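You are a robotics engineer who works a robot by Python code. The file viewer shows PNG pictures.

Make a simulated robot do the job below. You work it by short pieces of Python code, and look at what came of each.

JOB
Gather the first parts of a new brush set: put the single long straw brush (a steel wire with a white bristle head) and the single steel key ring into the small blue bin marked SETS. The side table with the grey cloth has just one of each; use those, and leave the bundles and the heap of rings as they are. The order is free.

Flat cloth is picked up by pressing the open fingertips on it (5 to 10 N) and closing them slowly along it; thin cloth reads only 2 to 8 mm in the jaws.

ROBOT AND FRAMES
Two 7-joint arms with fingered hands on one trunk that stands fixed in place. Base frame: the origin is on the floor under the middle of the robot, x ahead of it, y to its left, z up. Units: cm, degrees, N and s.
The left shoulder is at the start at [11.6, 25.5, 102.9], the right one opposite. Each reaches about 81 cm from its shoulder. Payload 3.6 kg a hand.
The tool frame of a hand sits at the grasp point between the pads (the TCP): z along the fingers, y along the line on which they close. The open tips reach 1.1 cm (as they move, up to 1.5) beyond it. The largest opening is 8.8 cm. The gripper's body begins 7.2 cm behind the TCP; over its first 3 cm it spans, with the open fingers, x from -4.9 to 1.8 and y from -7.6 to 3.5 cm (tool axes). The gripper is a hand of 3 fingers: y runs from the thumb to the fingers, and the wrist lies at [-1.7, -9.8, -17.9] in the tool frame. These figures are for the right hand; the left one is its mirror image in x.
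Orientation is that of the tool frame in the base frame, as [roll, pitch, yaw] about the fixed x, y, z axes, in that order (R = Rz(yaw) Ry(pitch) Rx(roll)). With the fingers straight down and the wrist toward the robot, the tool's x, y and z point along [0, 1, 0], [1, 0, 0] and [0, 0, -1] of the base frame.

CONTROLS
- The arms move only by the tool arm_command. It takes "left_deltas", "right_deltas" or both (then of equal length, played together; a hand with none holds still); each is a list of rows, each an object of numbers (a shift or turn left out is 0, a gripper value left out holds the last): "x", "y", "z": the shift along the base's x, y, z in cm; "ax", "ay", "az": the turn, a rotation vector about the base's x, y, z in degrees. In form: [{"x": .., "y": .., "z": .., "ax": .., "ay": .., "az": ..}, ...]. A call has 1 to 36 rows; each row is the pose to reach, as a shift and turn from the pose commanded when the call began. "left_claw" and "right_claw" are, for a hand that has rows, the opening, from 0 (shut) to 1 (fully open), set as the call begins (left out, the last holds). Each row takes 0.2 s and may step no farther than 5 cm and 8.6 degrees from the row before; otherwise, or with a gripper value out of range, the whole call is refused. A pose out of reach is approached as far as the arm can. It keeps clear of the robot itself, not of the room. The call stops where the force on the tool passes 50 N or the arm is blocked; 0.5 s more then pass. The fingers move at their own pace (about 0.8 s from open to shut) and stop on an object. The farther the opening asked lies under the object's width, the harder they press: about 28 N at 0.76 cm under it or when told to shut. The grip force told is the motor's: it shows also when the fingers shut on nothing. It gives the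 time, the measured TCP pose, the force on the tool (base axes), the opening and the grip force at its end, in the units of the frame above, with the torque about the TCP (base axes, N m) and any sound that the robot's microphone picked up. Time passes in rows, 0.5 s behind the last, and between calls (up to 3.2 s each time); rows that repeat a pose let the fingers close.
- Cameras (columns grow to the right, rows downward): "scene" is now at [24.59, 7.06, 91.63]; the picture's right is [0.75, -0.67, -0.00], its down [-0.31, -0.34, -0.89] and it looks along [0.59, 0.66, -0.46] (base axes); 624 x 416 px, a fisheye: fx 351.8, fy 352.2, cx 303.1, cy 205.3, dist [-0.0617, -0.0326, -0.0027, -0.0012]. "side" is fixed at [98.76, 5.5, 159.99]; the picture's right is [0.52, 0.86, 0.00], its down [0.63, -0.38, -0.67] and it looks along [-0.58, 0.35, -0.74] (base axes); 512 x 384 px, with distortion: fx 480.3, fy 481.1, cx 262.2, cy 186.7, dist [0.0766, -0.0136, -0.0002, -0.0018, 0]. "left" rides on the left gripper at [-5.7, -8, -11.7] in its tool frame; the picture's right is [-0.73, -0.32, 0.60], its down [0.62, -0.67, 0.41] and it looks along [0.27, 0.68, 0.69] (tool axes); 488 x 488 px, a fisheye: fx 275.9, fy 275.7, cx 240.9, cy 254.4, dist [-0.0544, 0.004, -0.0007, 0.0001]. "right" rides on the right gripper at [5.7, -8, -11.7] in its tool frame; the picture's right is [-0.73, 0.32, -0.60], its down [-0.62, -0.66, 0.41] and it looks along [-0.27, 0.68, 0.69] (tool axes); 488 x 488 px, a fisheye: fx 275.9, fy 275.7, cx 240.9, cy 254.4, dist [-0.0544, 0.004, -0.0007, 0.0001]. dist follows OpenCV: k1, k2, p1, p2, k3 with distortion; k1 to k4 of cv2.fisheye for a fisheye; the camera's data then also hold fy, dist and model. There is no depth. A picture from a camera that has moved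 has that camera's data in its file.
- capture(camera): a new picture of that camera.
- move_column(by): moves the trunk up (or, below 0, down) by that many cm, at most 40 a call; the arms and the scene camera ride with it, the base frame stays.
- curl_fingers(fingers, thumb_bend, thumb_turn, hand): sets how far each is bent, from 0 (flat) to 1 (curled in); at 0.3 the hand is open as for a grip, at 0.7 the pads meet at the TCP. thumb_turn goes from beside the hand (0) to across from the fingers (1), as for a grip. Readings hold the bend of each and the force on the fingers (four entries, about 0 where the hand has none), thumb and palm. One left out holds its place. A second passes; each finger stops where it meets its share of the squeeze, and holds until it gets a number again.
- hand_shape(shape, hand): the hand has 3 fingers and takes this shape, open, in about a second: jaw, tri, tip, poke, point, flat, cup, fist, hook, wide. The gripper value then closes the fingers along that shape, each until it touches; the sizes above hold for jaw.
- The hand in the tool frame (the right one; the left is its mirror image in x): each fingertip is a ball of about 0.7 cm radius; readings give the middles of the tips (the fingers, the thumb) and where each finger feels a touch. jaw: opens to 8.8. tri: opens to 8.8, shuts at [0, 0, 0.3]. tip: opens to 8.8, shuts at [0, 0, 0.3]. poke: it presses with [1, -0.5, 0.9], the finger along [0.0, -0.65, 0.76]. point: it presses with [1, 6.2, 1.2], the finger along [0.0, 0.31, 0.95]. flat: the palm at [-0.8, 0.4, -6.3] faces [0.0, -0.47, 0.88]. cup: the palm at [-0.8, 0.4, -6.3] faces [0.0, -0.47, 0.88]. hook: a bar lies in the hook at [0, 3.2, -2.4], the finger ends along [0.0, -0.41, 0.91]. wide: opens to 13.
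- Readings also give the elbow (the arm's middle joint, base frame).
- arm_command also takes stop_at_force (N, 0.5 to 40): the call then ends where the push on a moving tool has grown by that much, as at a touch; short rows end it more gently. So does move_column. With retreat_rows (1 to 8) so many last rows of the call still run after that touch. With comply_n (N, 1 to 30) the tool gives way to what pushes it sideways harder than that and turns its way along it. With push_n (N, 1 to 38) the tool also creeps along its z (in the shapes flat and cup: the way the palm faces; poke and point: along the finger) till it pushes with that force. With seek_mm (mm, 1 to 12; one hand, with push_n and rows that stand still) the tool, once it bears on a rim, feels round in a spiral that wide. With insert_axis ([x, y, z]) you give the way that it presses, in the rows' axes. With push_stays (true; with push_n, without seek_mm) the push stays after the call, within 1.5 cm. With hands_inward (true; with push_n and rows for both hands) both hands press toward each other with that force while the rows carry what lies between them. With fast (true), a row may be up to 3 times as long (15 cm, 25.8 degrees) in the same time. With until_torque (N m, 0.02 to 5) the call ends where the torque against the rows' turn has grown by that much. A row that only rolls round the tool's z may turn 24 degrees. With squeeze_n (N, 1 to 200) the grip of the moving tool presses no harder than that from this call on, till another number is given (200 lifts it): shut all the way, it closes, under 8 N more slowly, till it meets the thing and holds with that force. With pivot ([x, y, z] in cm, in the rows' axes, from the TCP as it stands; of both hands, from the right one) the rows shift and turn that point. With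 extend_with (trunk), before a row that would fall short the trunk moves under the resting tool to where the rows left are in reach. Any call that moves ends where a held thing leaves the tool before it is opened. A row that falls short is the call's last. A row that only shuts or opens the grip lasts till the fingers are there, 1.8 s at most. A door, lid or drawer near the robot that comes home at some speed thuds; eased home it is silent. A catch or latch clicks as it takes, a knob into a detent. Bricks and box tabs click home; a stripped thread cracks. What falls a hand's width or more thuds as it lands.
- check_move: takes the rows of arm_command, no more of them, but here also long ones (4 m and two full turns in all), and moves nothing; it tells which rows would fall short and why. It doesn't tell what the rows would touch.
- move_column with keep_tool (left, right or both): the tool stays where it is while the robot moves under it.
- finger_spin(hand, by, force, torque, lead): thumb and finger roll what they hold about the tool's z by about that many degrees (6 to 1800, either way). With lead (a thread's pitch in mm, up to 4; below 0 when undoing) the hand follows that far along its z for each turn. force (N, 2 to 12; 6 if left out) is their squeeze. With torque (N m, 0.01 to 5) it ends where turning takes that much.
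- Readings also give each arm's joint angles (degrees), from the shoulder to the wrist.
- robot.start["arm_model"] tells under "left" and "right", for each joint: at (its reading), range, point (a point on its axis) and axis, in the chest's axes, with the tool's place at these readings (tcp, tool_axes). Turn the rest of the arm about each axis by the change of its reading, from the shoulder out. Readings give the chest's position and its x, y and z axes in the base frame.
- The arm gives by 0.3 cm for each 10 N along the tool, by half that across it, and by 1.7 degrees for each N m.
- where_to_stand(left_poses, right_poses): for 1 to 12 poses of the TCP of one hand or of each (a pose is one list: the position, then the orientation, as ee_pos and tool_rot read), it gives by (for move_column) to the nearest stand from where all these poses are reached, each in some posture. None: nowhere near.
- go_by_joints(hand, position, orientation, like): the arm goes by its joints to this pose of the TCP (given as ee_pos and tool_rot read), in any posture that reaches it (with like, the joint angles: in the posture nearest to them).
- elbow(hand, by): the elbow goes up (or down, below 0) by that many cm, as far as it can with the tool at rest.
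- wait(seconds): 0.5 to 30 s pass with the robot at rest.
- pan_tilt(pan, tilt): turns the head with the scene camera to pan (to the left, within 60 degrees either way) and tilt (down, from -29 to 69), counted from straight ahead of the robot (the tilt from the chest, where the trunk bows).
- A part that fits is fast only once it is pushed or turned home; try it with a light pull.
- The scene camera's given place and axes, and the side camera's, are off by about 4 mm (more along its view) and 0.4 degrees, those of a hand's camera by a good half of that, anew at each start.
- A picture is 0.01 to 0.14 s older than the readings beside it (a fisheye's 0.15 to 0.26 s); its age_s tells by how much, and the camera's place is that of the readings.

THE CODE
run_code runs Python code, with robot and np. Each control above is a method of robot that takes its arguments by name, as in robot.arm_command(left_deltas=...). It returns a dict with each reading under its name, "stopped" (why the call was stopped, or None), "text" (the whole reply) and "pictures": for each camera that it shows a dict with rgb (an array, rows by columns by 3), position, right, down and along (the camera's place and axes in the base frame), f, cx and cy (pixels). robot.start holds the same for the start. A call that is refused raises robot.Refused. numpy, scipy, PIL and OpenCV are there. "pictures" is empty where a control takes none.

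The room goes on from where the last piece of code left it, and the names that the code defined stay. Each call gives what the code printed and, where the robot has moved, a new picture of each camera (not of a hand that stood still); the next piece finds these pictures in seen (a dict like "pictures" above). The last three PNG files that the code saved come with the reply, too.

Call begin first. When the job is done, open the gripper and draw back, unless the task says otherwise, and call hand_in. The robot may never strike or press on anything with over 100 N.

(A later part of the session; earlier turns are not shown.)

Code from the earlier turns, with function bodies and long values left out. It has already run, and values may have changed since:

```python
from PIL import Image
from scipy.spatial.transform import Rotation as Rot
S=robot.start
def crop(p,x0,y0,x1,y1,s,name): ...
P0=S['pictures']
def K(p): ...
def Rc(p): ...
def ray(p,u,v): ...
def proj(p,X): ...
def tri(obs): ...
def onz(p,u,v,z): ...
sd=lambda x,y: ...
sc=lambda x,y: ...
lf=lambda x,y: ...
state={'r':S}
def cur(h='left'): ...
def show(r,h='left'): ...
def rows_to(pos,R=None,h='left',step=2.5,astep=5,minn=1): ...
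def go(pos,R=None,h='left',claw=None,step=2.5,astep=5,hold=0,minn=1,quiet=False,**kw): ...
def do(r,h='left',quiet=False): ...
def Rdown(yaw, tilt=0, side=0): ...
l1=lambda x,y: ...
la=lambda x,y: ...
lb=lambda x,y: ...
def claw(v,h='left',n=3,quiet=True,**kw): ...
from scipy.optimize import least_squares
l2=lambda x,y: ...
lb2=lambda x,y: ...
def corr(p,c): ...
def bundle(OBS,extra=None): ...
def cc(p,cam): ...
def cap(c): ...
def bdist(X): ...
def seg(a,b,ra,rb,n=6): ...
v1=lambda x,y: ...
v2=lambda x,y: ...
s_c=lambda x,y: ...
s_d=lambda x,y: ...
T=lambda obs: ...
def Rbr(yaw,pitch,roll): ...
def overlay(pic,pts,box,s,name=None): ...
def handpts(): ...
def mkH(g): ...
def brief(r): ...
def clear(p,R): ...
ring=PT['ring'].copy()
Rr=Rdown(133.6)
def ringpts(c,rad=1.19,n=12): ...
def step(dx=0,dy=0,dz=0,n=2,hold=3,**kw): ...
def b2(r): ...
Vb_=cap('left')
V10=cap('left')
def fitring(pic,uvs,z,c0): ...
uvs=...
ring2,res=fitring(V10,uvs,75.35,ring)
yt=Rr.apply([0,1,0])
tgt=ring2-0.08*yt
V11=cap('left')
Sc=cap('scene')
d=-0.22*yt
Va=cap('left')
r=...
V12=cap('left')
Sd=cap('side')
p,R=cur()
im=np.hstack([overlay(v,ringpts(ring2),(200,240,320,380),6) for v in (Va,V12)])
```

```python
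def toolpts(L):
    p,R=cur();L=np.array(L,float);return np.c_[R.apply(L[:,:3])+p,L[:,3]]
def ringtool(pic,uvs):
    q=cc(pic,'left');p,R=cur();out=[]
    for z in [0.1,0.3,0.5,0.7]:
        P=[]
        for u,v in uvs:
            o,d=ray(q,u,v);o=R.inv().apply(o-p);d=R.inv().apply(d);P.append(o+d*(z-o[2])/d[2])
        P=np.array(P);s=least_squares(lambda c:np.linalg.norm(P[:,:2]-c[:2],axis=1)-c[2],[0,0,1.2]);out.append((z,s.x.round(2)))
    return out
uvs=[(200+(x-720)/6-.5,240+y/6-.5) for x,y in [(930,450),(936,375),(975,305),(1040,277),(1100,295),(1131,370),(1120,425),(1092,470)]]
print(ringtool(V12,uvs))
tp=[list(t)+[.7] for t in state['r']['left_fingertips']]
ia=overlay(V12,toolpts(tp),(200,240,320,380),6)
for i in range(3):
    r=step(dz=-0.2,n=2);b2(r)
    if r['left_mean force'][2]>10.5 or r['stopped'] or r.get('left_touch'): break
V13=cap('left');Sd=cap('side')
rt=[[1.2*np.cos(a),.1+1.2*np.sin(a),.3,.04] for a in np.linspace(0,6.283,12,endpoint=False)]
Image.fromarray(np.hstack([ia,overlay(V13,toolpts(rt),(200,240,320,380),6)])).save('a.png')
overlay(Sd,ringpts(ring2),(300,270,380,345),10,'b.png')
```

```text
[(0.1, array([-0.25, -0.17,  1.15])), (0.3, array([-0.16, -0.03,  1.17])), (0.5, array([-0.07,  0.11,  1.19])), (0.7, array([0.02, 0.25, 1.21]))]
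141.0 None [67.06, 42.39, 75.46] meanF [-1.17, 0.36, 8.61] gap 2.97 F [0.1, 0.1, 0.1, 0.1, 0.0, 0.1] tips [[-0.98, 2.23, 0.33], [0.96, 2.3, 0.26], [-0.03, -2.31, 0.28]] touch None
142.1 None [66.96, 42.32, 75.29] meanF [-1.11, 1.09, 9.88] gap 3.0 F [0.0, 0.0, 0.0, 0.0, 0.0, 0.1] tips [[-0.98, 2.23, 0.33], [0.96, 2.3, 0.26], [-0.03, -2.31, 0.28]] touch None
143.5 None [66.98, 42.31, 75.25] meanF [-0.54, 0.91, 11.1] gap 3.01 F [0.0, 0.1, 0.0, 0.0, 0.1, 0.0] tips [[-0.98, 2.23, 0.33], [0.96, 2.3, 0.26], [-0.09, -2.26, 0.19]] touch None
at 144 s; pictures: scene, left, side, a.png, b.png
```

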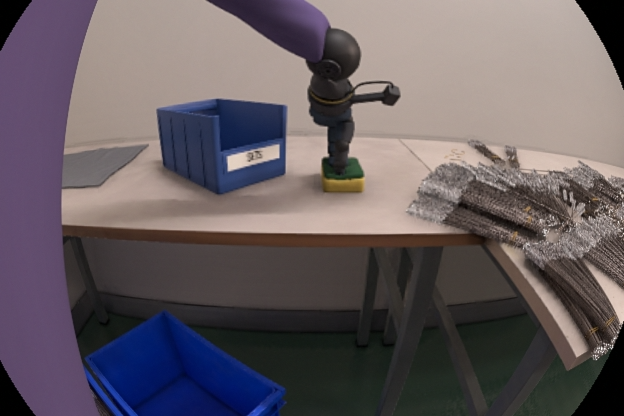

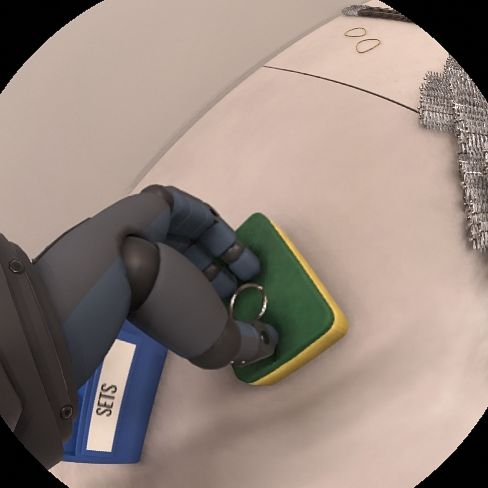

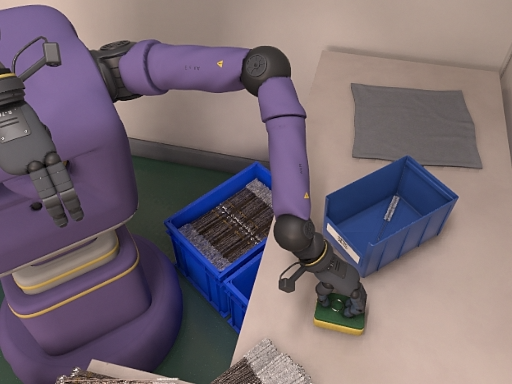

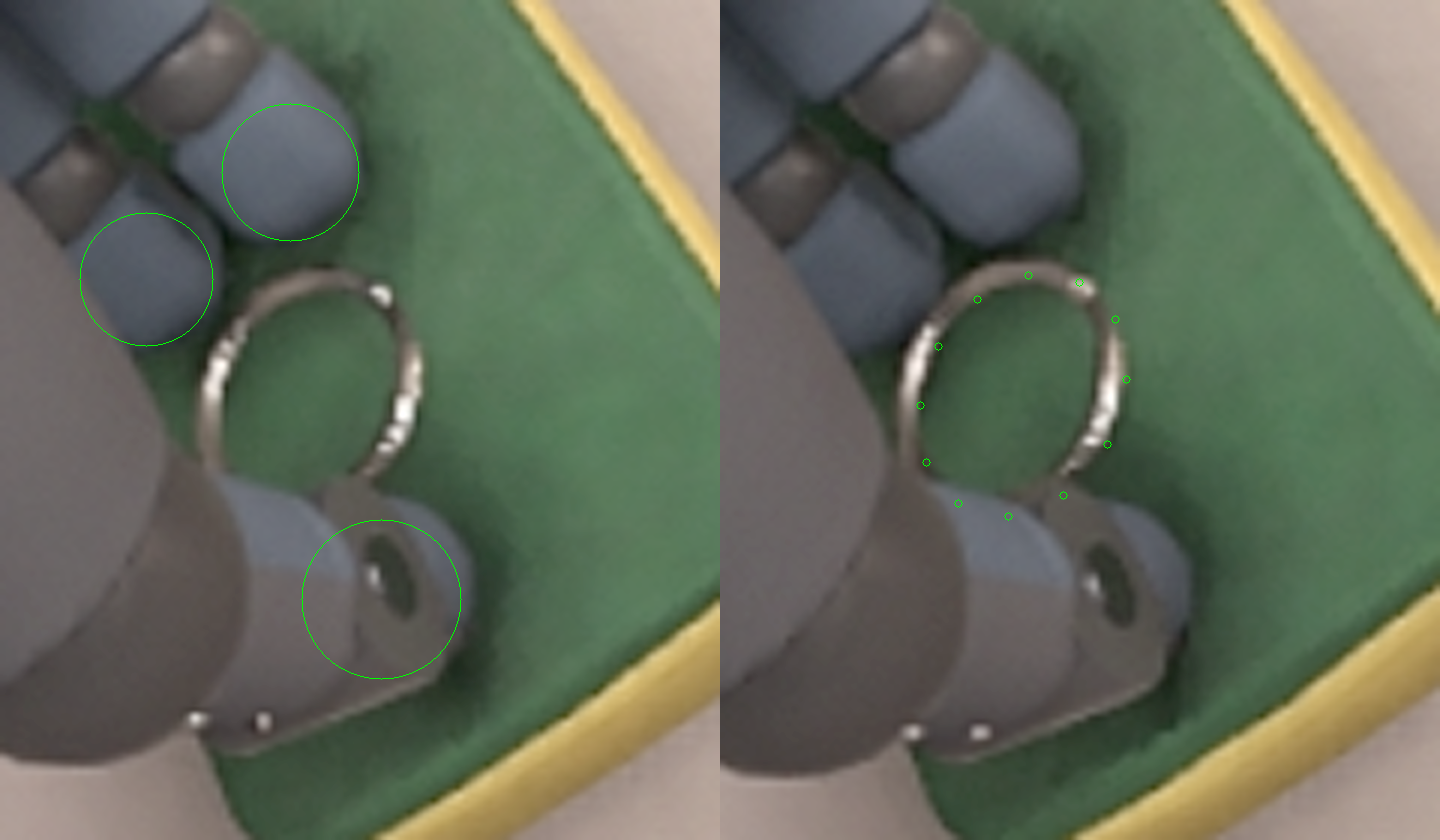

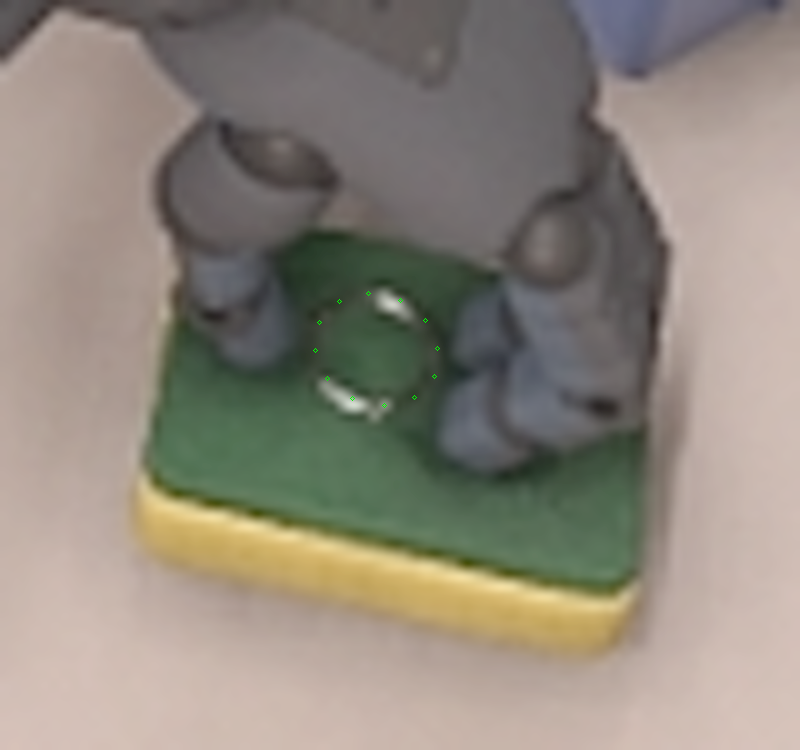

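```python
r=claw(0.0,n=8,squeeze_n=7);b2(r);print(r['left_grip_force'])
V14=cap('left');Sd=cap('side')
overlay(V14,toolpts(rt),(200,240,320,380),6,'a.png')
overlay(Sd,ringpts(ring2),(300,270,380,345),10,'b.png')
```

```text
149.0 None [67.2, 42.43, 75.22] meanF [-0.16, 1.73, 11.19] gap 1.14 F [0.1, 0.1, 0.1, 0.1, 0.1, 0.1] tips [[-1.03, 1.28, 0.51], [0.98, 1.33, 0.4], [0.01, -2.05, 0.32]] touch None
0.1
at 149 s; pictures: scene, left, side, a.png, b.png
```

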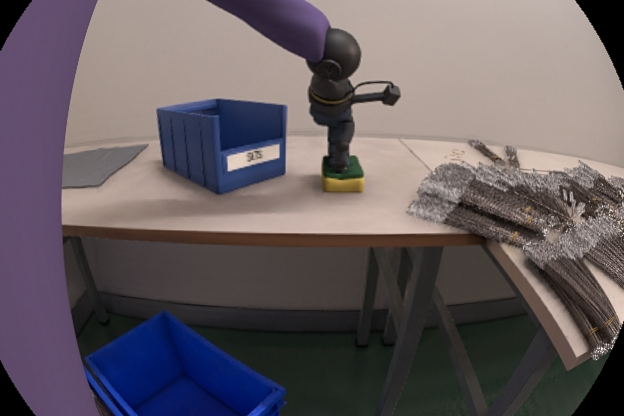

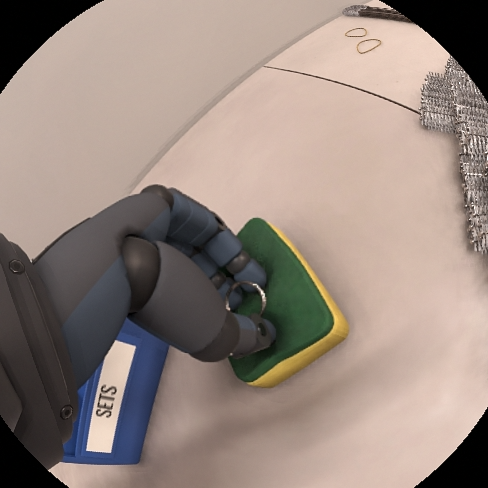

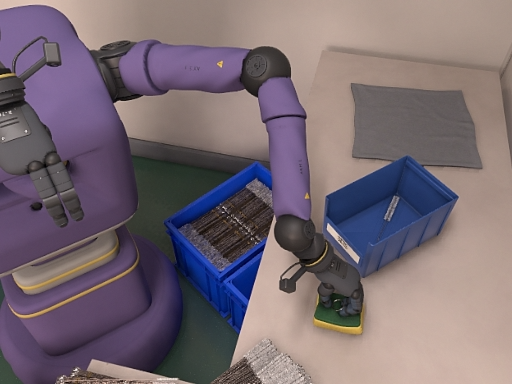

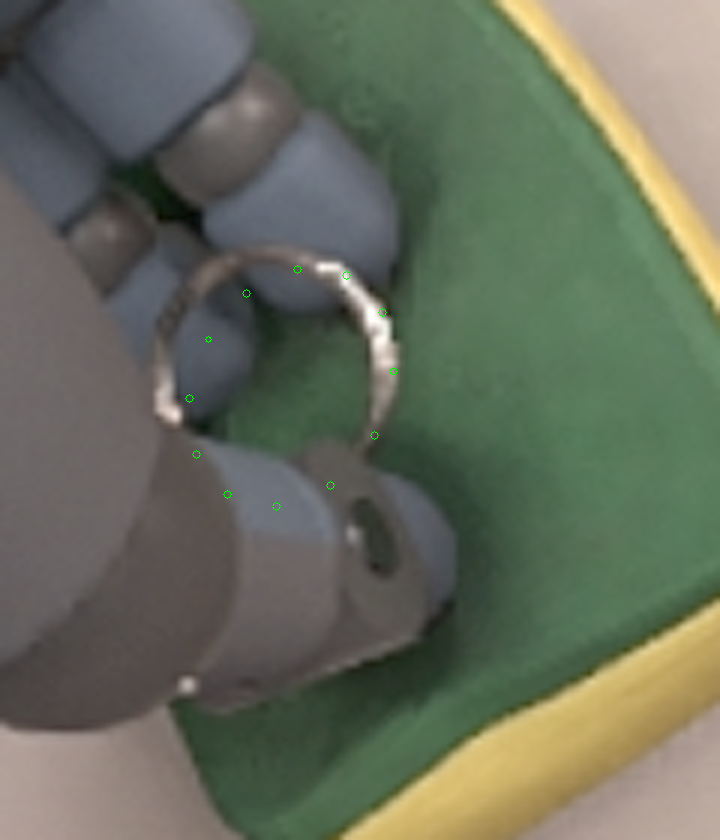

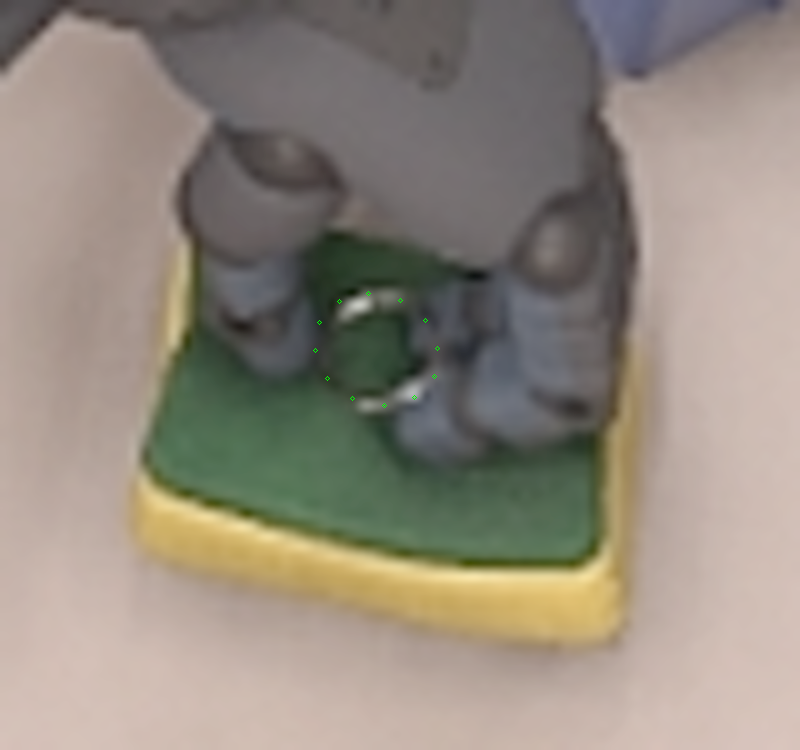

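```python
def fit3(views,x0=(0,0,0,0,0)):
    p,R=cur();a=np.linspace(0,2*np.pi,360)
    def circ(x):
        Rl=Rot.from_euler('xy',x[3:5],degrees=True)
        return Rl.apply(np.c_[1.2*np.cos(a),1.2*np.sin(a),0*a])+x[:3]
    def f(x):
        C=R.apply(circ(x))+p;res=[]
        for pic,uvs,w in views:
            uv=proj(cc(pic,pic['cam']),C)
            res+=[w*np.linalg.norm(uv-np.array(q),axis=1).min() for q in uvs]
        return res
    s=least_squares(f,x0,diff_step=None,x_scale=[1,1,1,30,30]);C=circ(s.x)
    print('ring centre (tool)',s.x[:3].round(2),'tilt',s.x[3:].round(0),'rms',np.sqrt(np.mean(np.square(s.fun))).round(2),'near',C[270].round(2),'far',C[90].round(2));return s.x,C
uvL=[(200+x/6-.5,240+y/6-.5) for x,y in [(168,410),(163,355),(190,290),(250,256),(328,268),(373,320),(385,365),(378,425)]]
uvS=[(300+x/10-.5,270+y/10-.5) for x,y in [(350,308),(388,297),(424,330),(430,360),(410,392),(372,406),(335,385),(325,345)]]
for t0 in (-25,25):
    x,C=fit3([(V14,uvL,1),(Sd,uvS,1)],(0,0,0,t0,0))
r=do(robot.wait(seconds=.5),quiet=True);b2(r);print(r['left_bend'],r['left_grip_force'])
```

```text
ring centre (tool) [-0.06 -0.04 -0.14] tilt [-20.  -5.] rms 0.43 near [-0.08 -1.16  0.28] far [-0.03  1.09 -0.55]
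ring centre (tool) [-0.06 -0.03 -0.13] tilt [-20.  -5.] rms 0.43 near [-0.08 -1.16  0.28] far [-0.03  1.09 -0.55]
149.5 None [67.2, 42.42, 75.21] meanF [0.95, 2.05, 11.5] gap 1.17 F [0.1, 0.0, 0.0, 0.0, 0.0, 0.1] tips [[-1.03, 1.28, 0.51], [0.98, 1.33, 0.4], [0.15, -1.83, 0.27]] touch None
[0.65, 0.64, 1.0] 0.0
at 150 s; pictures: scene, side
```

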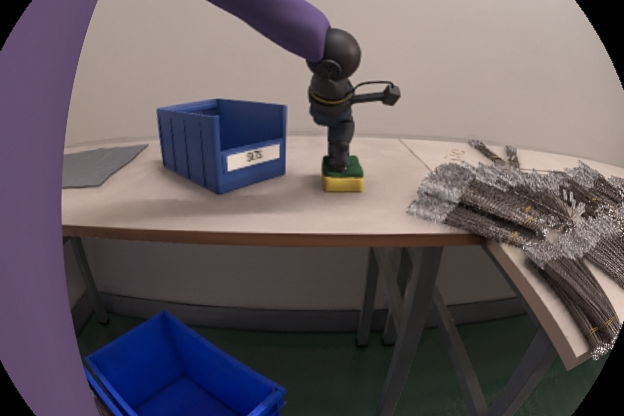

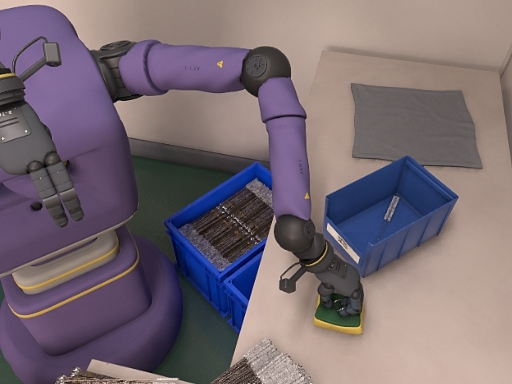

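```python
r=claw(0.35,n=6);b2(r)
Va=cap('left')
r=step(dz=1.0,n=10,hold=1);b2(r)
r=step(dz=2.2,n=8,hold=2);b2(r)
r=claw(0.29,n=6);b2(r)
V15=cap('left');Sd=cap('side')
Image.fromarray(np.hstack([overlay(v,ringpts(ring2),(200,240,320,380),6) for v in (Va,V15)])).save('a.png')
overlay(Sd,ringpts(ring2),(300,270,380,345),10,'b.png')
```

```text
152.2 None [67.09, 42.36, 75.42] meanF [-1.72, 0.04, 7.27] gap 2.67 F [0.0, 0.0, 0.0, 0.0, 0.1, 0.0] tips [[-1.03, 2.19, 0.26], [1.03, 2.17, 0.29], [0.1, -1.78, 0.28]] touch None
154.4 None [67.1, 42.31, 75.81] meanF None gap 2.78 F [0.1, 0.0, 0.0, 0.0, 0.0, 0.0] tips [[-0.98, 2.31, 0.35], [0.97, 2.3, 0.29], [-0.01, -1.86, 0.22]] touch None
156.5 None [66.94, 42.22, 77.83] meanF [0.06, -0.02, 0.15] gap 3.09 F [0.0, 0.0, 0.0, 0.0, 0.0, 0.0] tips [[-0.98, 2.31, 0.35], [0.97, 2.3, 0.29], [-0.03, -2.38, 0.21]] touch None
158.1 None [66.95, 42.21, 77.82] meanF [-0.09, -0.03, 0.11] gap 2.44 F [0.0, 0.0, 0.0, 0.1, 0.0, 0.0] tips [[-0.96, 1.96, 0.31], [0.97, 1.99, 0.37], [0.01, -2.17, 0.3]] touch None
at 158 s; pictures: scene, left, side, a.png, b.png
```

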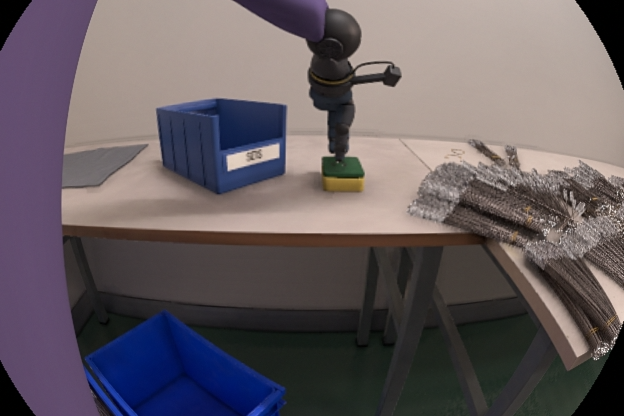

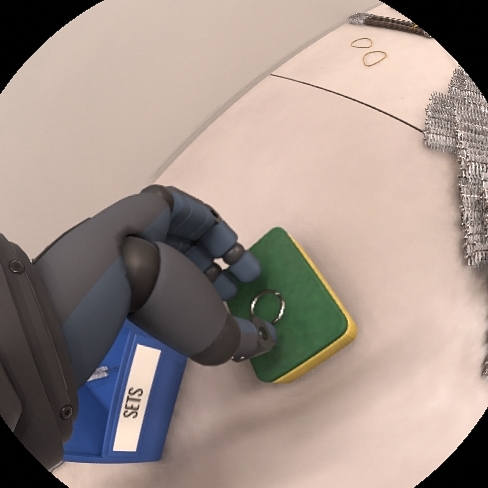

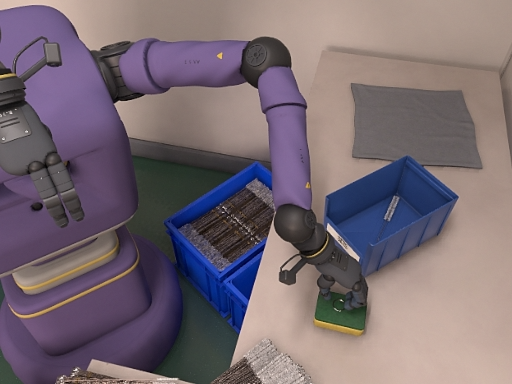

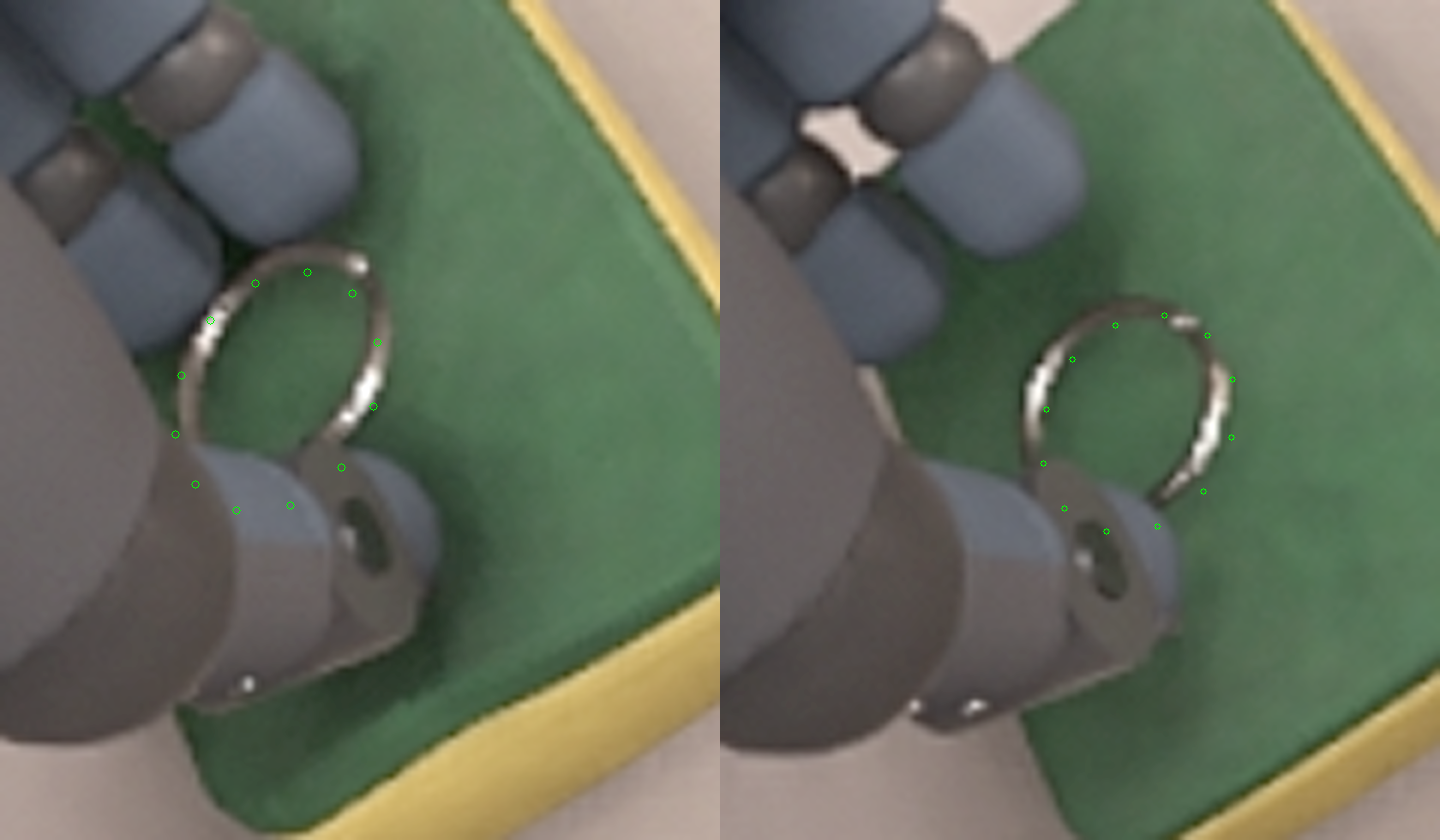

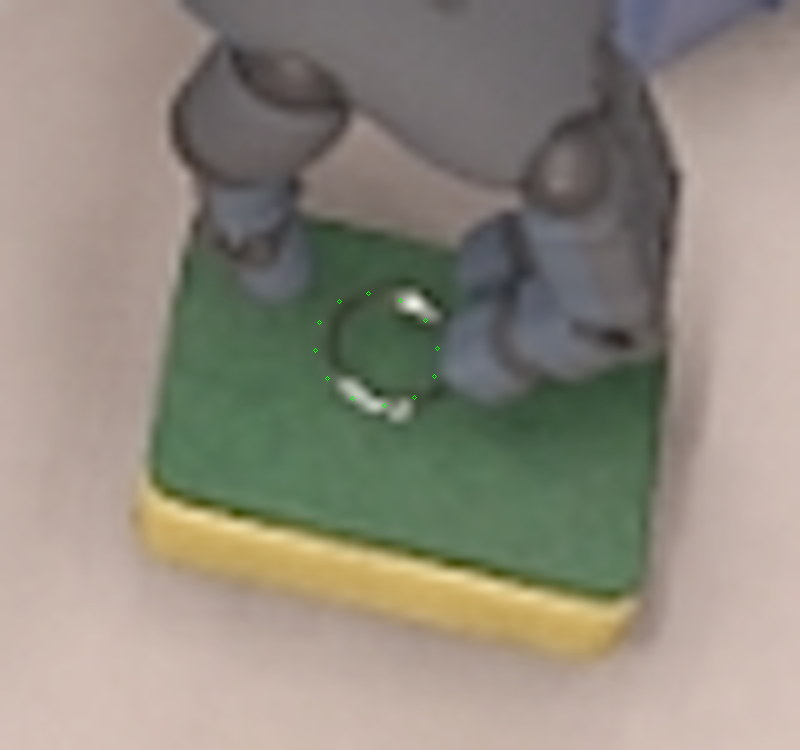

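```python
uvs=[(200+(x-720)/6-.5,240+y/6-.5) for x,y in [(1032,445),(1042,385),(1082,330),(1140,305),(1187,321),(1220,375),(1210,435),(1175,487)]]
ring3,res=fitring(V15,uvs,75.35,ring);print(ring3,res,onz(cc(Sd,'side'),300+392/10-.5,270+354/10-.5,75.35))
p,R=cur();e=R.inv().apply(ring3-p);print(e)
d=R.apply([e[0],e[1]-0.07,0])
r=step(d[0],d[1],-1.15,n=5);b2(r)
V16=cap('left');Sd=cap('side')
def rtool(z,y=.07): return [[1.2*np.cos(a),y+1.2*np.sin(a),z,.04] for a in np.linspace(0,6.283,12,endpoint=False)]
overlay(V16,toolpts(rtool(cur()[0][2]-75.35)),(200,240,320,380),6,'a.png')
overlay(Sd,np.r_[toolpts([list(t)+[.7] for t in r['left_fingertips']]),toolpts(rtool(cur()[0][2]-75.35))],(300,270,380,345),10,'b.png')
```

```text
[67.26518086 42.62171234 75.35      ] [-0.03 -0.05 -0.04 -0.01 -0.02  0.01 -0.05 -0.07] [67.4  42.61 75.35]
[0.07217321 0.50785778 2.47115712]
159.8 None [67.18, 42.71, 76.65] meanF [0.05, 0.31, 0.22] gap 2.44 F [0.1, 0.0, 0.0, 0.0, 0.0, 0.0] tips [[-0.96, 1.96, 0.31], [0.97, 1.99, 0.37], [0.01, -2.17, 0.3]] touch None
at 160 s; pictures: scene, left, side, a.png, b.png
```

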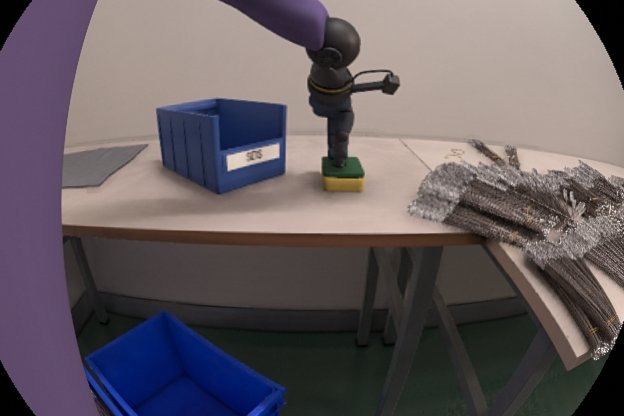

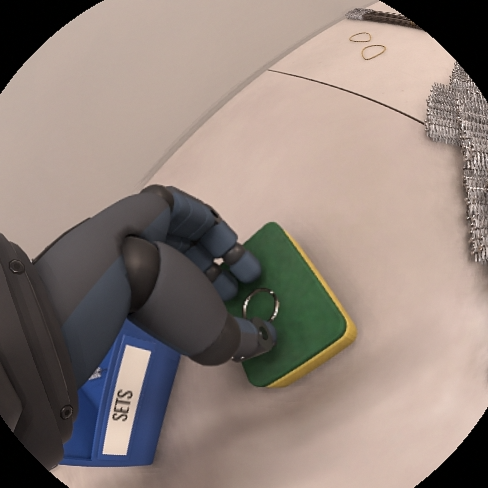

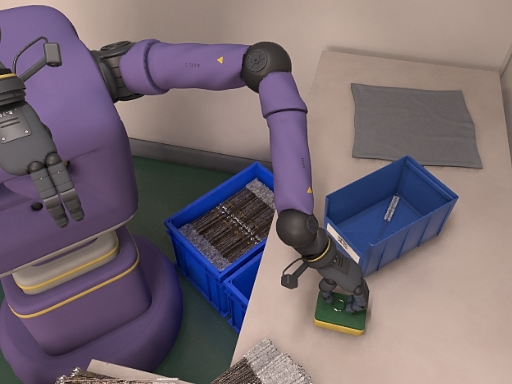

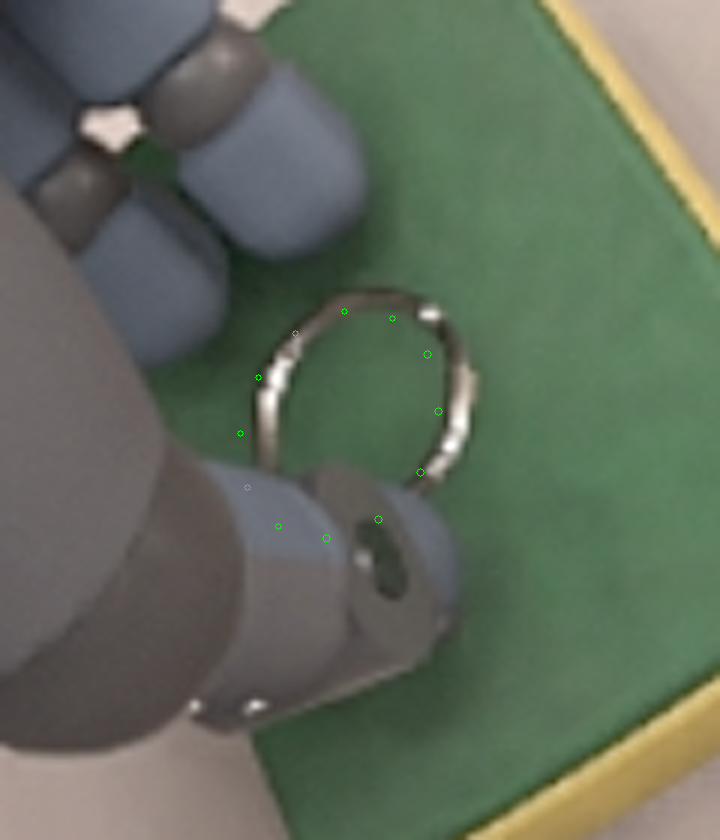

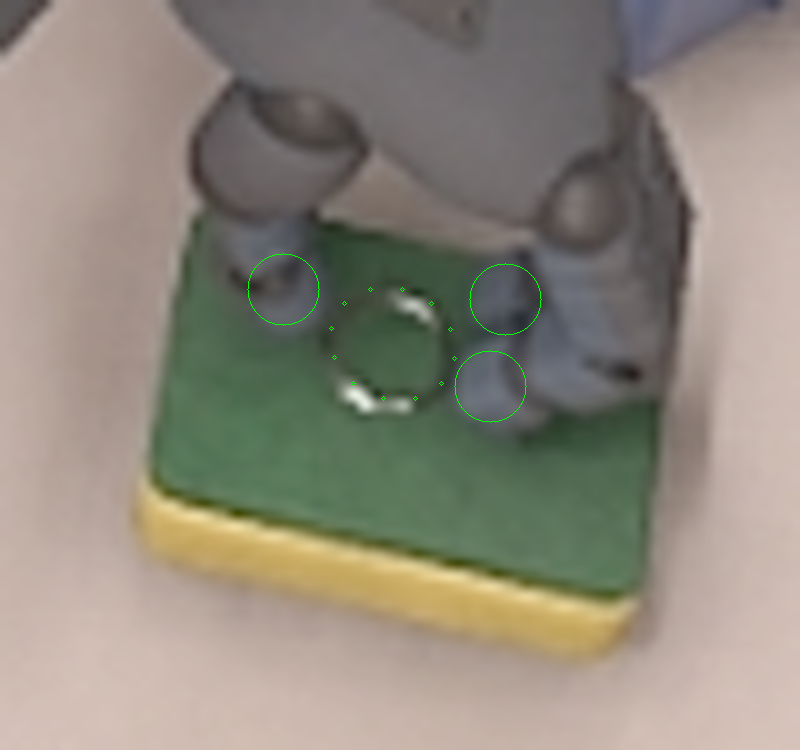

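```python
def ringxy(pic,uvs,zs):
    q=cc(pic,'left');p,R=cur();out=[]
    for z in zs:
        P=[]
        for u,v in uvs:
            o,d=ray(q,u,v);o=R.inv().apply(o-p);d=R.inv().apply(d);P.append(o+d*(z-o[2])/d[2])
        P=np.array(P);s=least_squares(lambda c:np.linalg.norm(P[:,:2]-c[:2],axis=1)-c[2],[0,0,1.2]);out.append((z,s.x.round(2)))
    return out
uvs=[(200+x/6-.5,240+y/6-.5) for x,y in [(265,450),(277,380),(320,322),(375,299),(430,314),(462,380),(455,435),(432,472)]]
o=ringxy(V16,uvs,[1.2,1.3,1.4]);print(o)
e=o[1][1];d=cur()[1].apply([e[0],e[1]-0.07,0]);print(d)
r=step(d[0],d[1],-0.15,n=2);b2(r)
Va=cap('left');ia=overlay(Va,toolpts(rtool(1.15)),(200,240,320,380),6)
Image.fromarray(ia).save('a.png')
```

```text
[(1.2, array([-0.35, -0.03,  1.16])), (1.3, array([-0.31,  0.03,  1.17])), (1.4, array([-0.26,  0.1 ,  1.18]))]
[ 0.18481376 -0.25207647 -0.00115191]
160.9 None [67.44, 42.49, 76.6] meanF [0.07, -0.15, -0.29] gap 2.44 F [0.1, 0.0, 0.1, 0.1, 0.0, 0.0] tips [[-0.96, 1.96, 0.31], [0.97, 1.99, 0.37], [0.01, -2.17, 0.3]] touch None
at 161 s; pictures: scene, side, a.png
```

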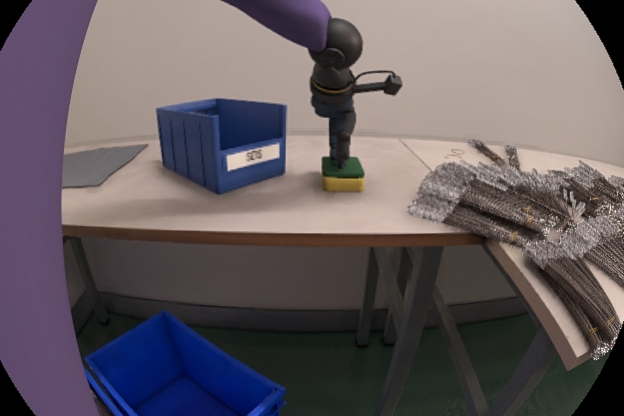

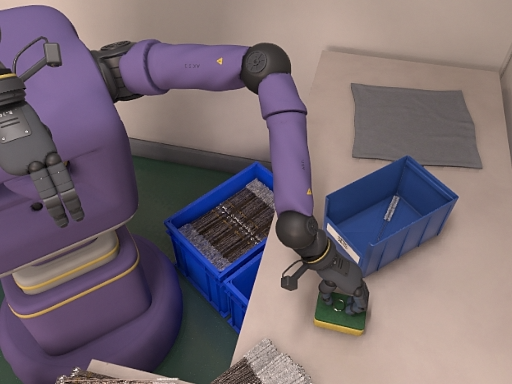

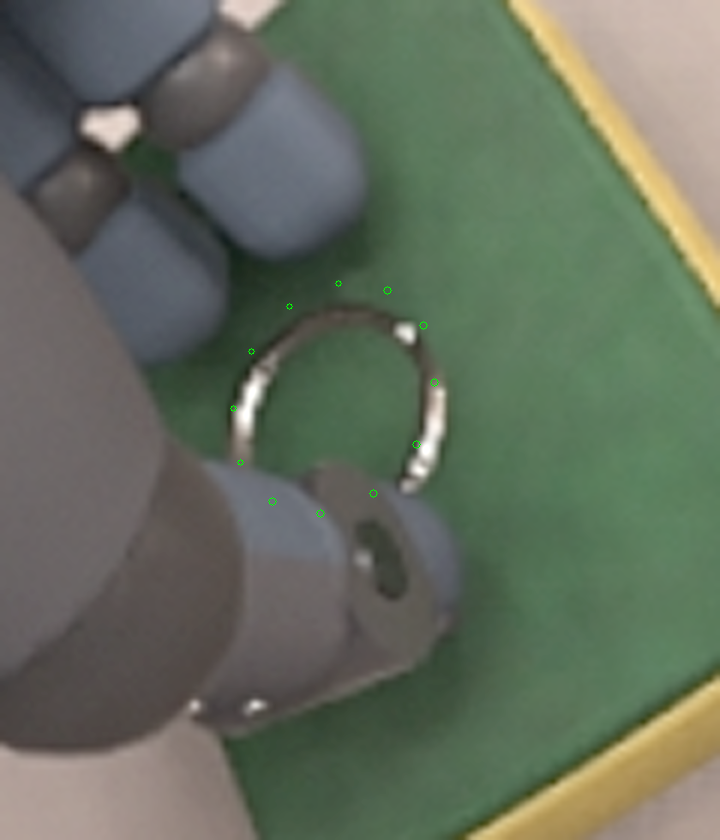

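```python
c=robot.capture(camera='left');print(c['text'][:400])
R0=Rot.from_euler('xyz',S['left_tool_rot'],degrees=True);p0=np.array(S['left_ee_pos'])
TC=dict(P0['left'])
TC['position']=R0.inv().apply(P0['left']['position']-p0)
for k in ['right','down','along']: TC[k]=R0.inv().apply(P0['left'][k])
print({k:TC[k].round(3) for k in ['position','right','down','along']})
p,R=cur()
print(R.inv().apply(Va['position']-p),R.inv().apply(Va['along']),Va['position'],c['pictures']['left']['position'],V16['position'])
```

```text
taken
{'position': array([ -5.586,  -8.01 , -11.466]), 'right': array([-0.734, -0.32 ,  0.599]), 'down': array([ 0.625, -0.663,  0.411]), 'along': array([0.266, 0.676, 0.687])}
[ -5.62618979  -8.11000036 -11.5038812 ] [0.26573432 0.67544583 0.68791169] [65.46 32.78 88.07] [65.46 32.78 88.07] [65.41 32.92 88.25]
at 161 s; pictures: none, as the robot has not moved
```

```python
TC['position']=np.array([-5.7,-8,-11.7]);TC['cam']='left'
def tpic(pic): q=dict(TC);q['rgb']=pic['rgb'];return q
def ringxy(pic,uvs,zs):
    q=cc(tpic(pic),'left');out=[]
    for z in zs:
        P=np.array([onz(q,u,v,z) for u,v in uvs]);s=least_squares(lambda c:np.linalg.norm(P[:,:2]-c[:2],axis=1)-c[2],[0,0,1.2]);out.append((z,s.x.round(2)))
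    return out
print(ringxy(V16,uvs,[1.2,1.3,1.4]))
uva=[(200+x/6-.5,240+y/6-.5) for x,y in [(241,450),(252,395),(295,340),(350,316),(405,331),(435,395),(428,455),(412,483)]]
print(ringxy(Va,uva,[1.1,1.2,1.3]))
print('V12',ringxy(V12,[(200+(x-720)/6-.5,240+y/6-.5) for x,y in [(930,450),(936,375),(975,305),(1040,277),(1100,295),(1131,370),(1120,425),(1092,470)]],[.3,.5,.7]))
print('V13',ringxy(V13,[(200+(x-720)/6-.5,240+y/6-.5) for x,y in [(907,430),(915,365),(955,298),(1020,267),(1083,287),(1115,360),(1104,415),(1072,468)]],[.1,.3,.5,.7]))
tips=[[-1,1.98,.33,.7],[1,1.98,.33,.7],[0,-2.08,.24,.7]]
overlay(tpic(Va),np.array(tips+rtool(1.2)),(200,240,320,380),6,'a.png')
```

```text
[(1.2, array([-0.19,  0.03,  1.17])), (1.3, array([-0.15,  0.1 ,  1.17])), (1.4, array([-0.11,  0.17,  1.18]))]
[(1.1, array([ 0.09, -0.01,  1.17])), (1.2, array([0.14, 0.05, 1.18])), (1.3, array([0.18, 0.11, 1.18]))]
V12 [(0.3, array([-0.12, -0.02,  1.18])), (0.5, array([-0.03,  0.12,  1.2 ])), (0.7, array([0.06, 0.26, 1.22]))]
V13 [(0.1, array([-0.06,  0.04,  1.21])), (0.3, array([0.04, 0.18, 1.23])), (0.5, array([0.13, 0.32, 1.25])), (0.7, array([0.22, 0.46, 1.27]))]
at 161 s; pictures: a.png
```

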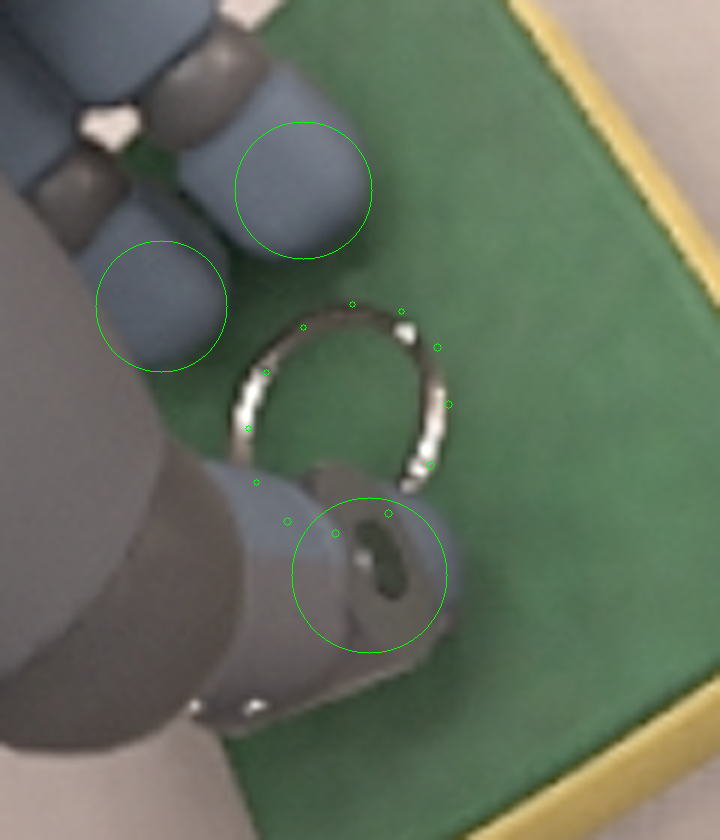

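```python
d=cur()[1].apply([0.12,-0.02,0])
r=step(d[0],d[1],-0.1,n=1);b2(r)
ims=[]
for i in range(8):
    r=step(dz=-0.2,n=2);b2(r)
    if r['left_mean force'][2]>5.6 or r['stopped'] or r.get('left_touch'): break
V17=cap('left');Sd=cap('side')
overlay(tpic(V17),np.array(rtool(0.5)),(200,240,320,380),6,'a.png')
overlay(Sd,ringpts(ring3),(300,270,380,345),10,'b.png')
```

```text
161.8 None [67.26, 42.55, 76.49] meanF [0.0, 0.1, -0.01] gap 2.44 F [0.0, 0.0, 0.0, 0.0, 0.0, 0.0] tips [[-0.96, 1.96, 0.31], [0.97, 1.99, 0.37], [0.01, -2.17, 0.3]] touch None
163.2 None [67.26, 42.48, 76.19] meanF [0.1, 0.18, 0.98] gap 2.72 F [0.0, 0.0, 0.0, 0.0, 0.0, 0.0] tips [[-0.96, 1.96, 0.31], [0.97, 1.99, 0.37], [0.0, -2.08, 0.21]] touch None
164.3 None [67.34, 42.46, 76.08] meanF [0.07, 0.45, 2.74] gap 2.43 F [0.0, 0.0, 0.1, 0.1, 0.0, 0.1] tips [[-0.96, 1.96, 0.31], [0.97, 1.99, 0.37], [0.0, -2.13, 0.35]] touch None
165.4 None [67.37, 42.43, 75.8] meanF [-0.6, 0.17, 4.59] gap 2.48 F [0.0, 0.0, 0.0, 0.1, 0.0, 0.0] tips [[-0.96, 1.96, 0.31], [0.97, 1.99, 0.37], [0.0, -2.13, 0.35]] touch None
166.6 None [67.4, 42.42, 75.85] meanF [-0.69, 0.11, 5.27] gap 2.47 F [0.0, 0.0, 0.1, 0.1, 0.0, 0.1] tips [[-1.02, 1.94, 0.39], [0.97, 2.03, 0.36], [0.0, -2.02, 0.35]] touch None
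168.1 None [67.45, 42.38, 75.67] meanF [-0.83, 0.45, 6.75] gap 2.41 F [0.0, 0.0, 0.0, 0.1, 0.1, 0.1] tips [[-1.02, 1.94, 0.39], [0.97, 2.03, 0.36], [-0.03, -2.1, 0.29]] touch None
at 168 s; pictures: scene, left, side, a.png, b.png
```

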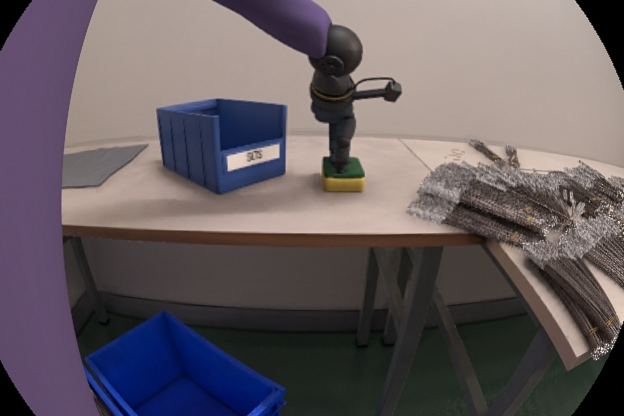

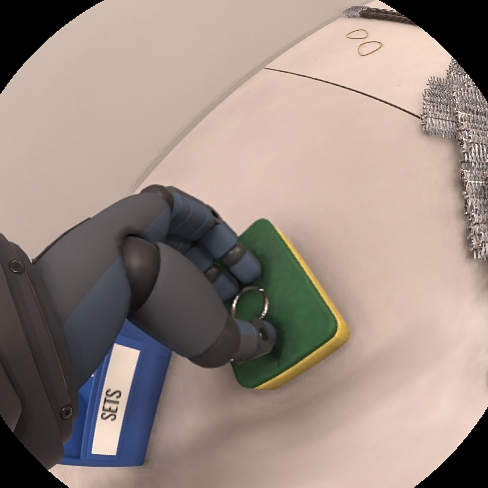

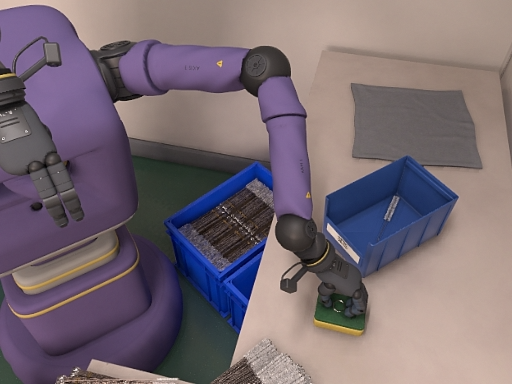

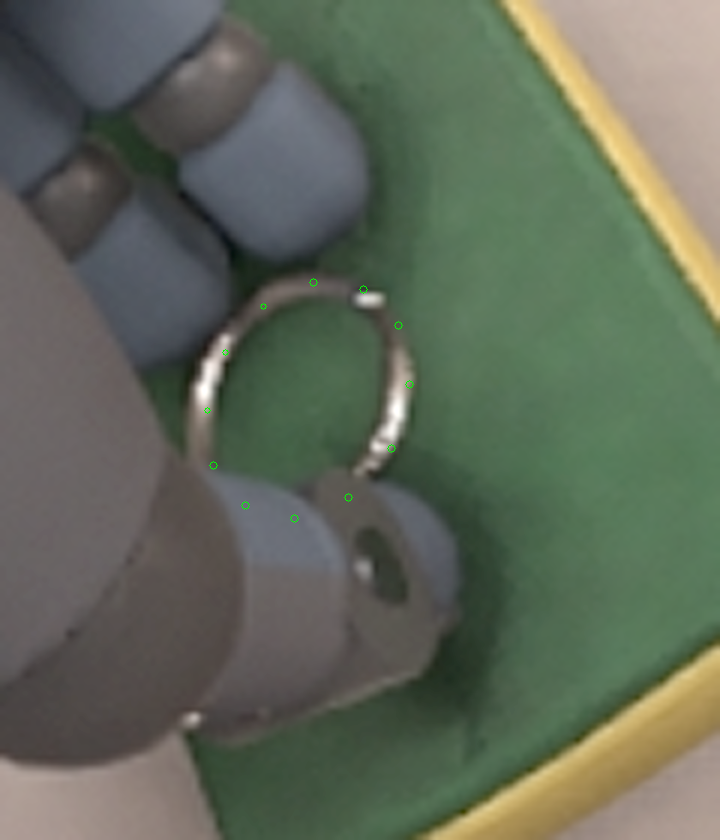

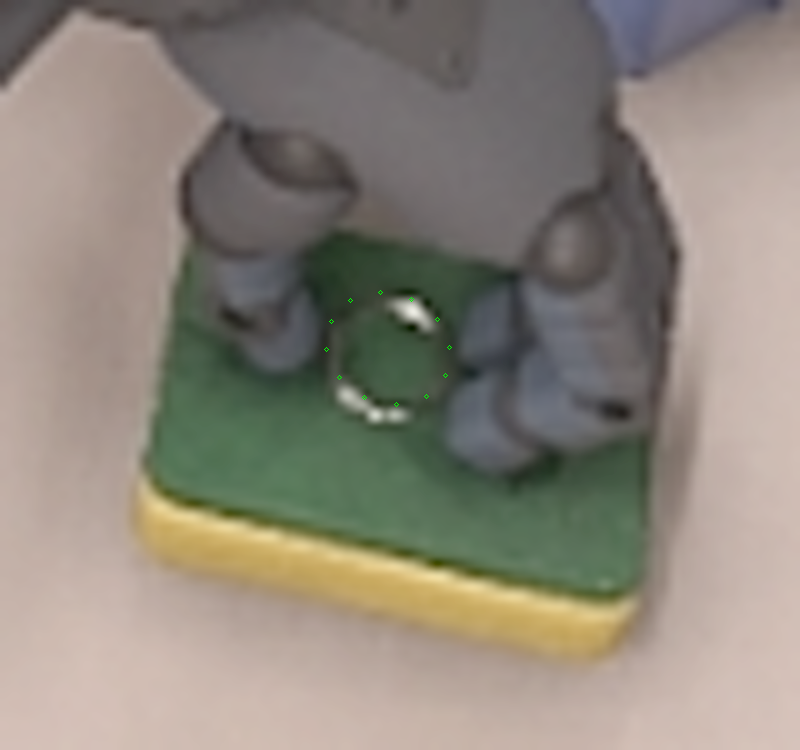

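```python
r=claw(0.17,n=6,squeeze_n=5);b2(r);print(r['left_grip_force'])
V18=cap('left');Sd=cap('side')
overlay(tpic(V18),np.array(rtool(0.5)),(200,240,320,380),6,'a.png')
overlay(Sd,ringpts(ring3),(300,270,380,345),10,'b.png')
```

```text
169.4 None [67.46, 42.38, 75.66] meanF [-0.5, 1.04, 6.42] gap 1.97 F [0.5, 0.9, 0.1, 0.0, 1.1, 0.0] tips [[-0.98, 1.61, 0.27], [0.99, 1.59, 0.34], [0.0, -1.64, 0.21]] touch [[-0.62, 1.25, 0.77], [0.69, 1.25, 0.65], [0.03, -0.88, 0.41]]
4.5
at 169 s; pictures: scene, left, side, a.png, b.png
```

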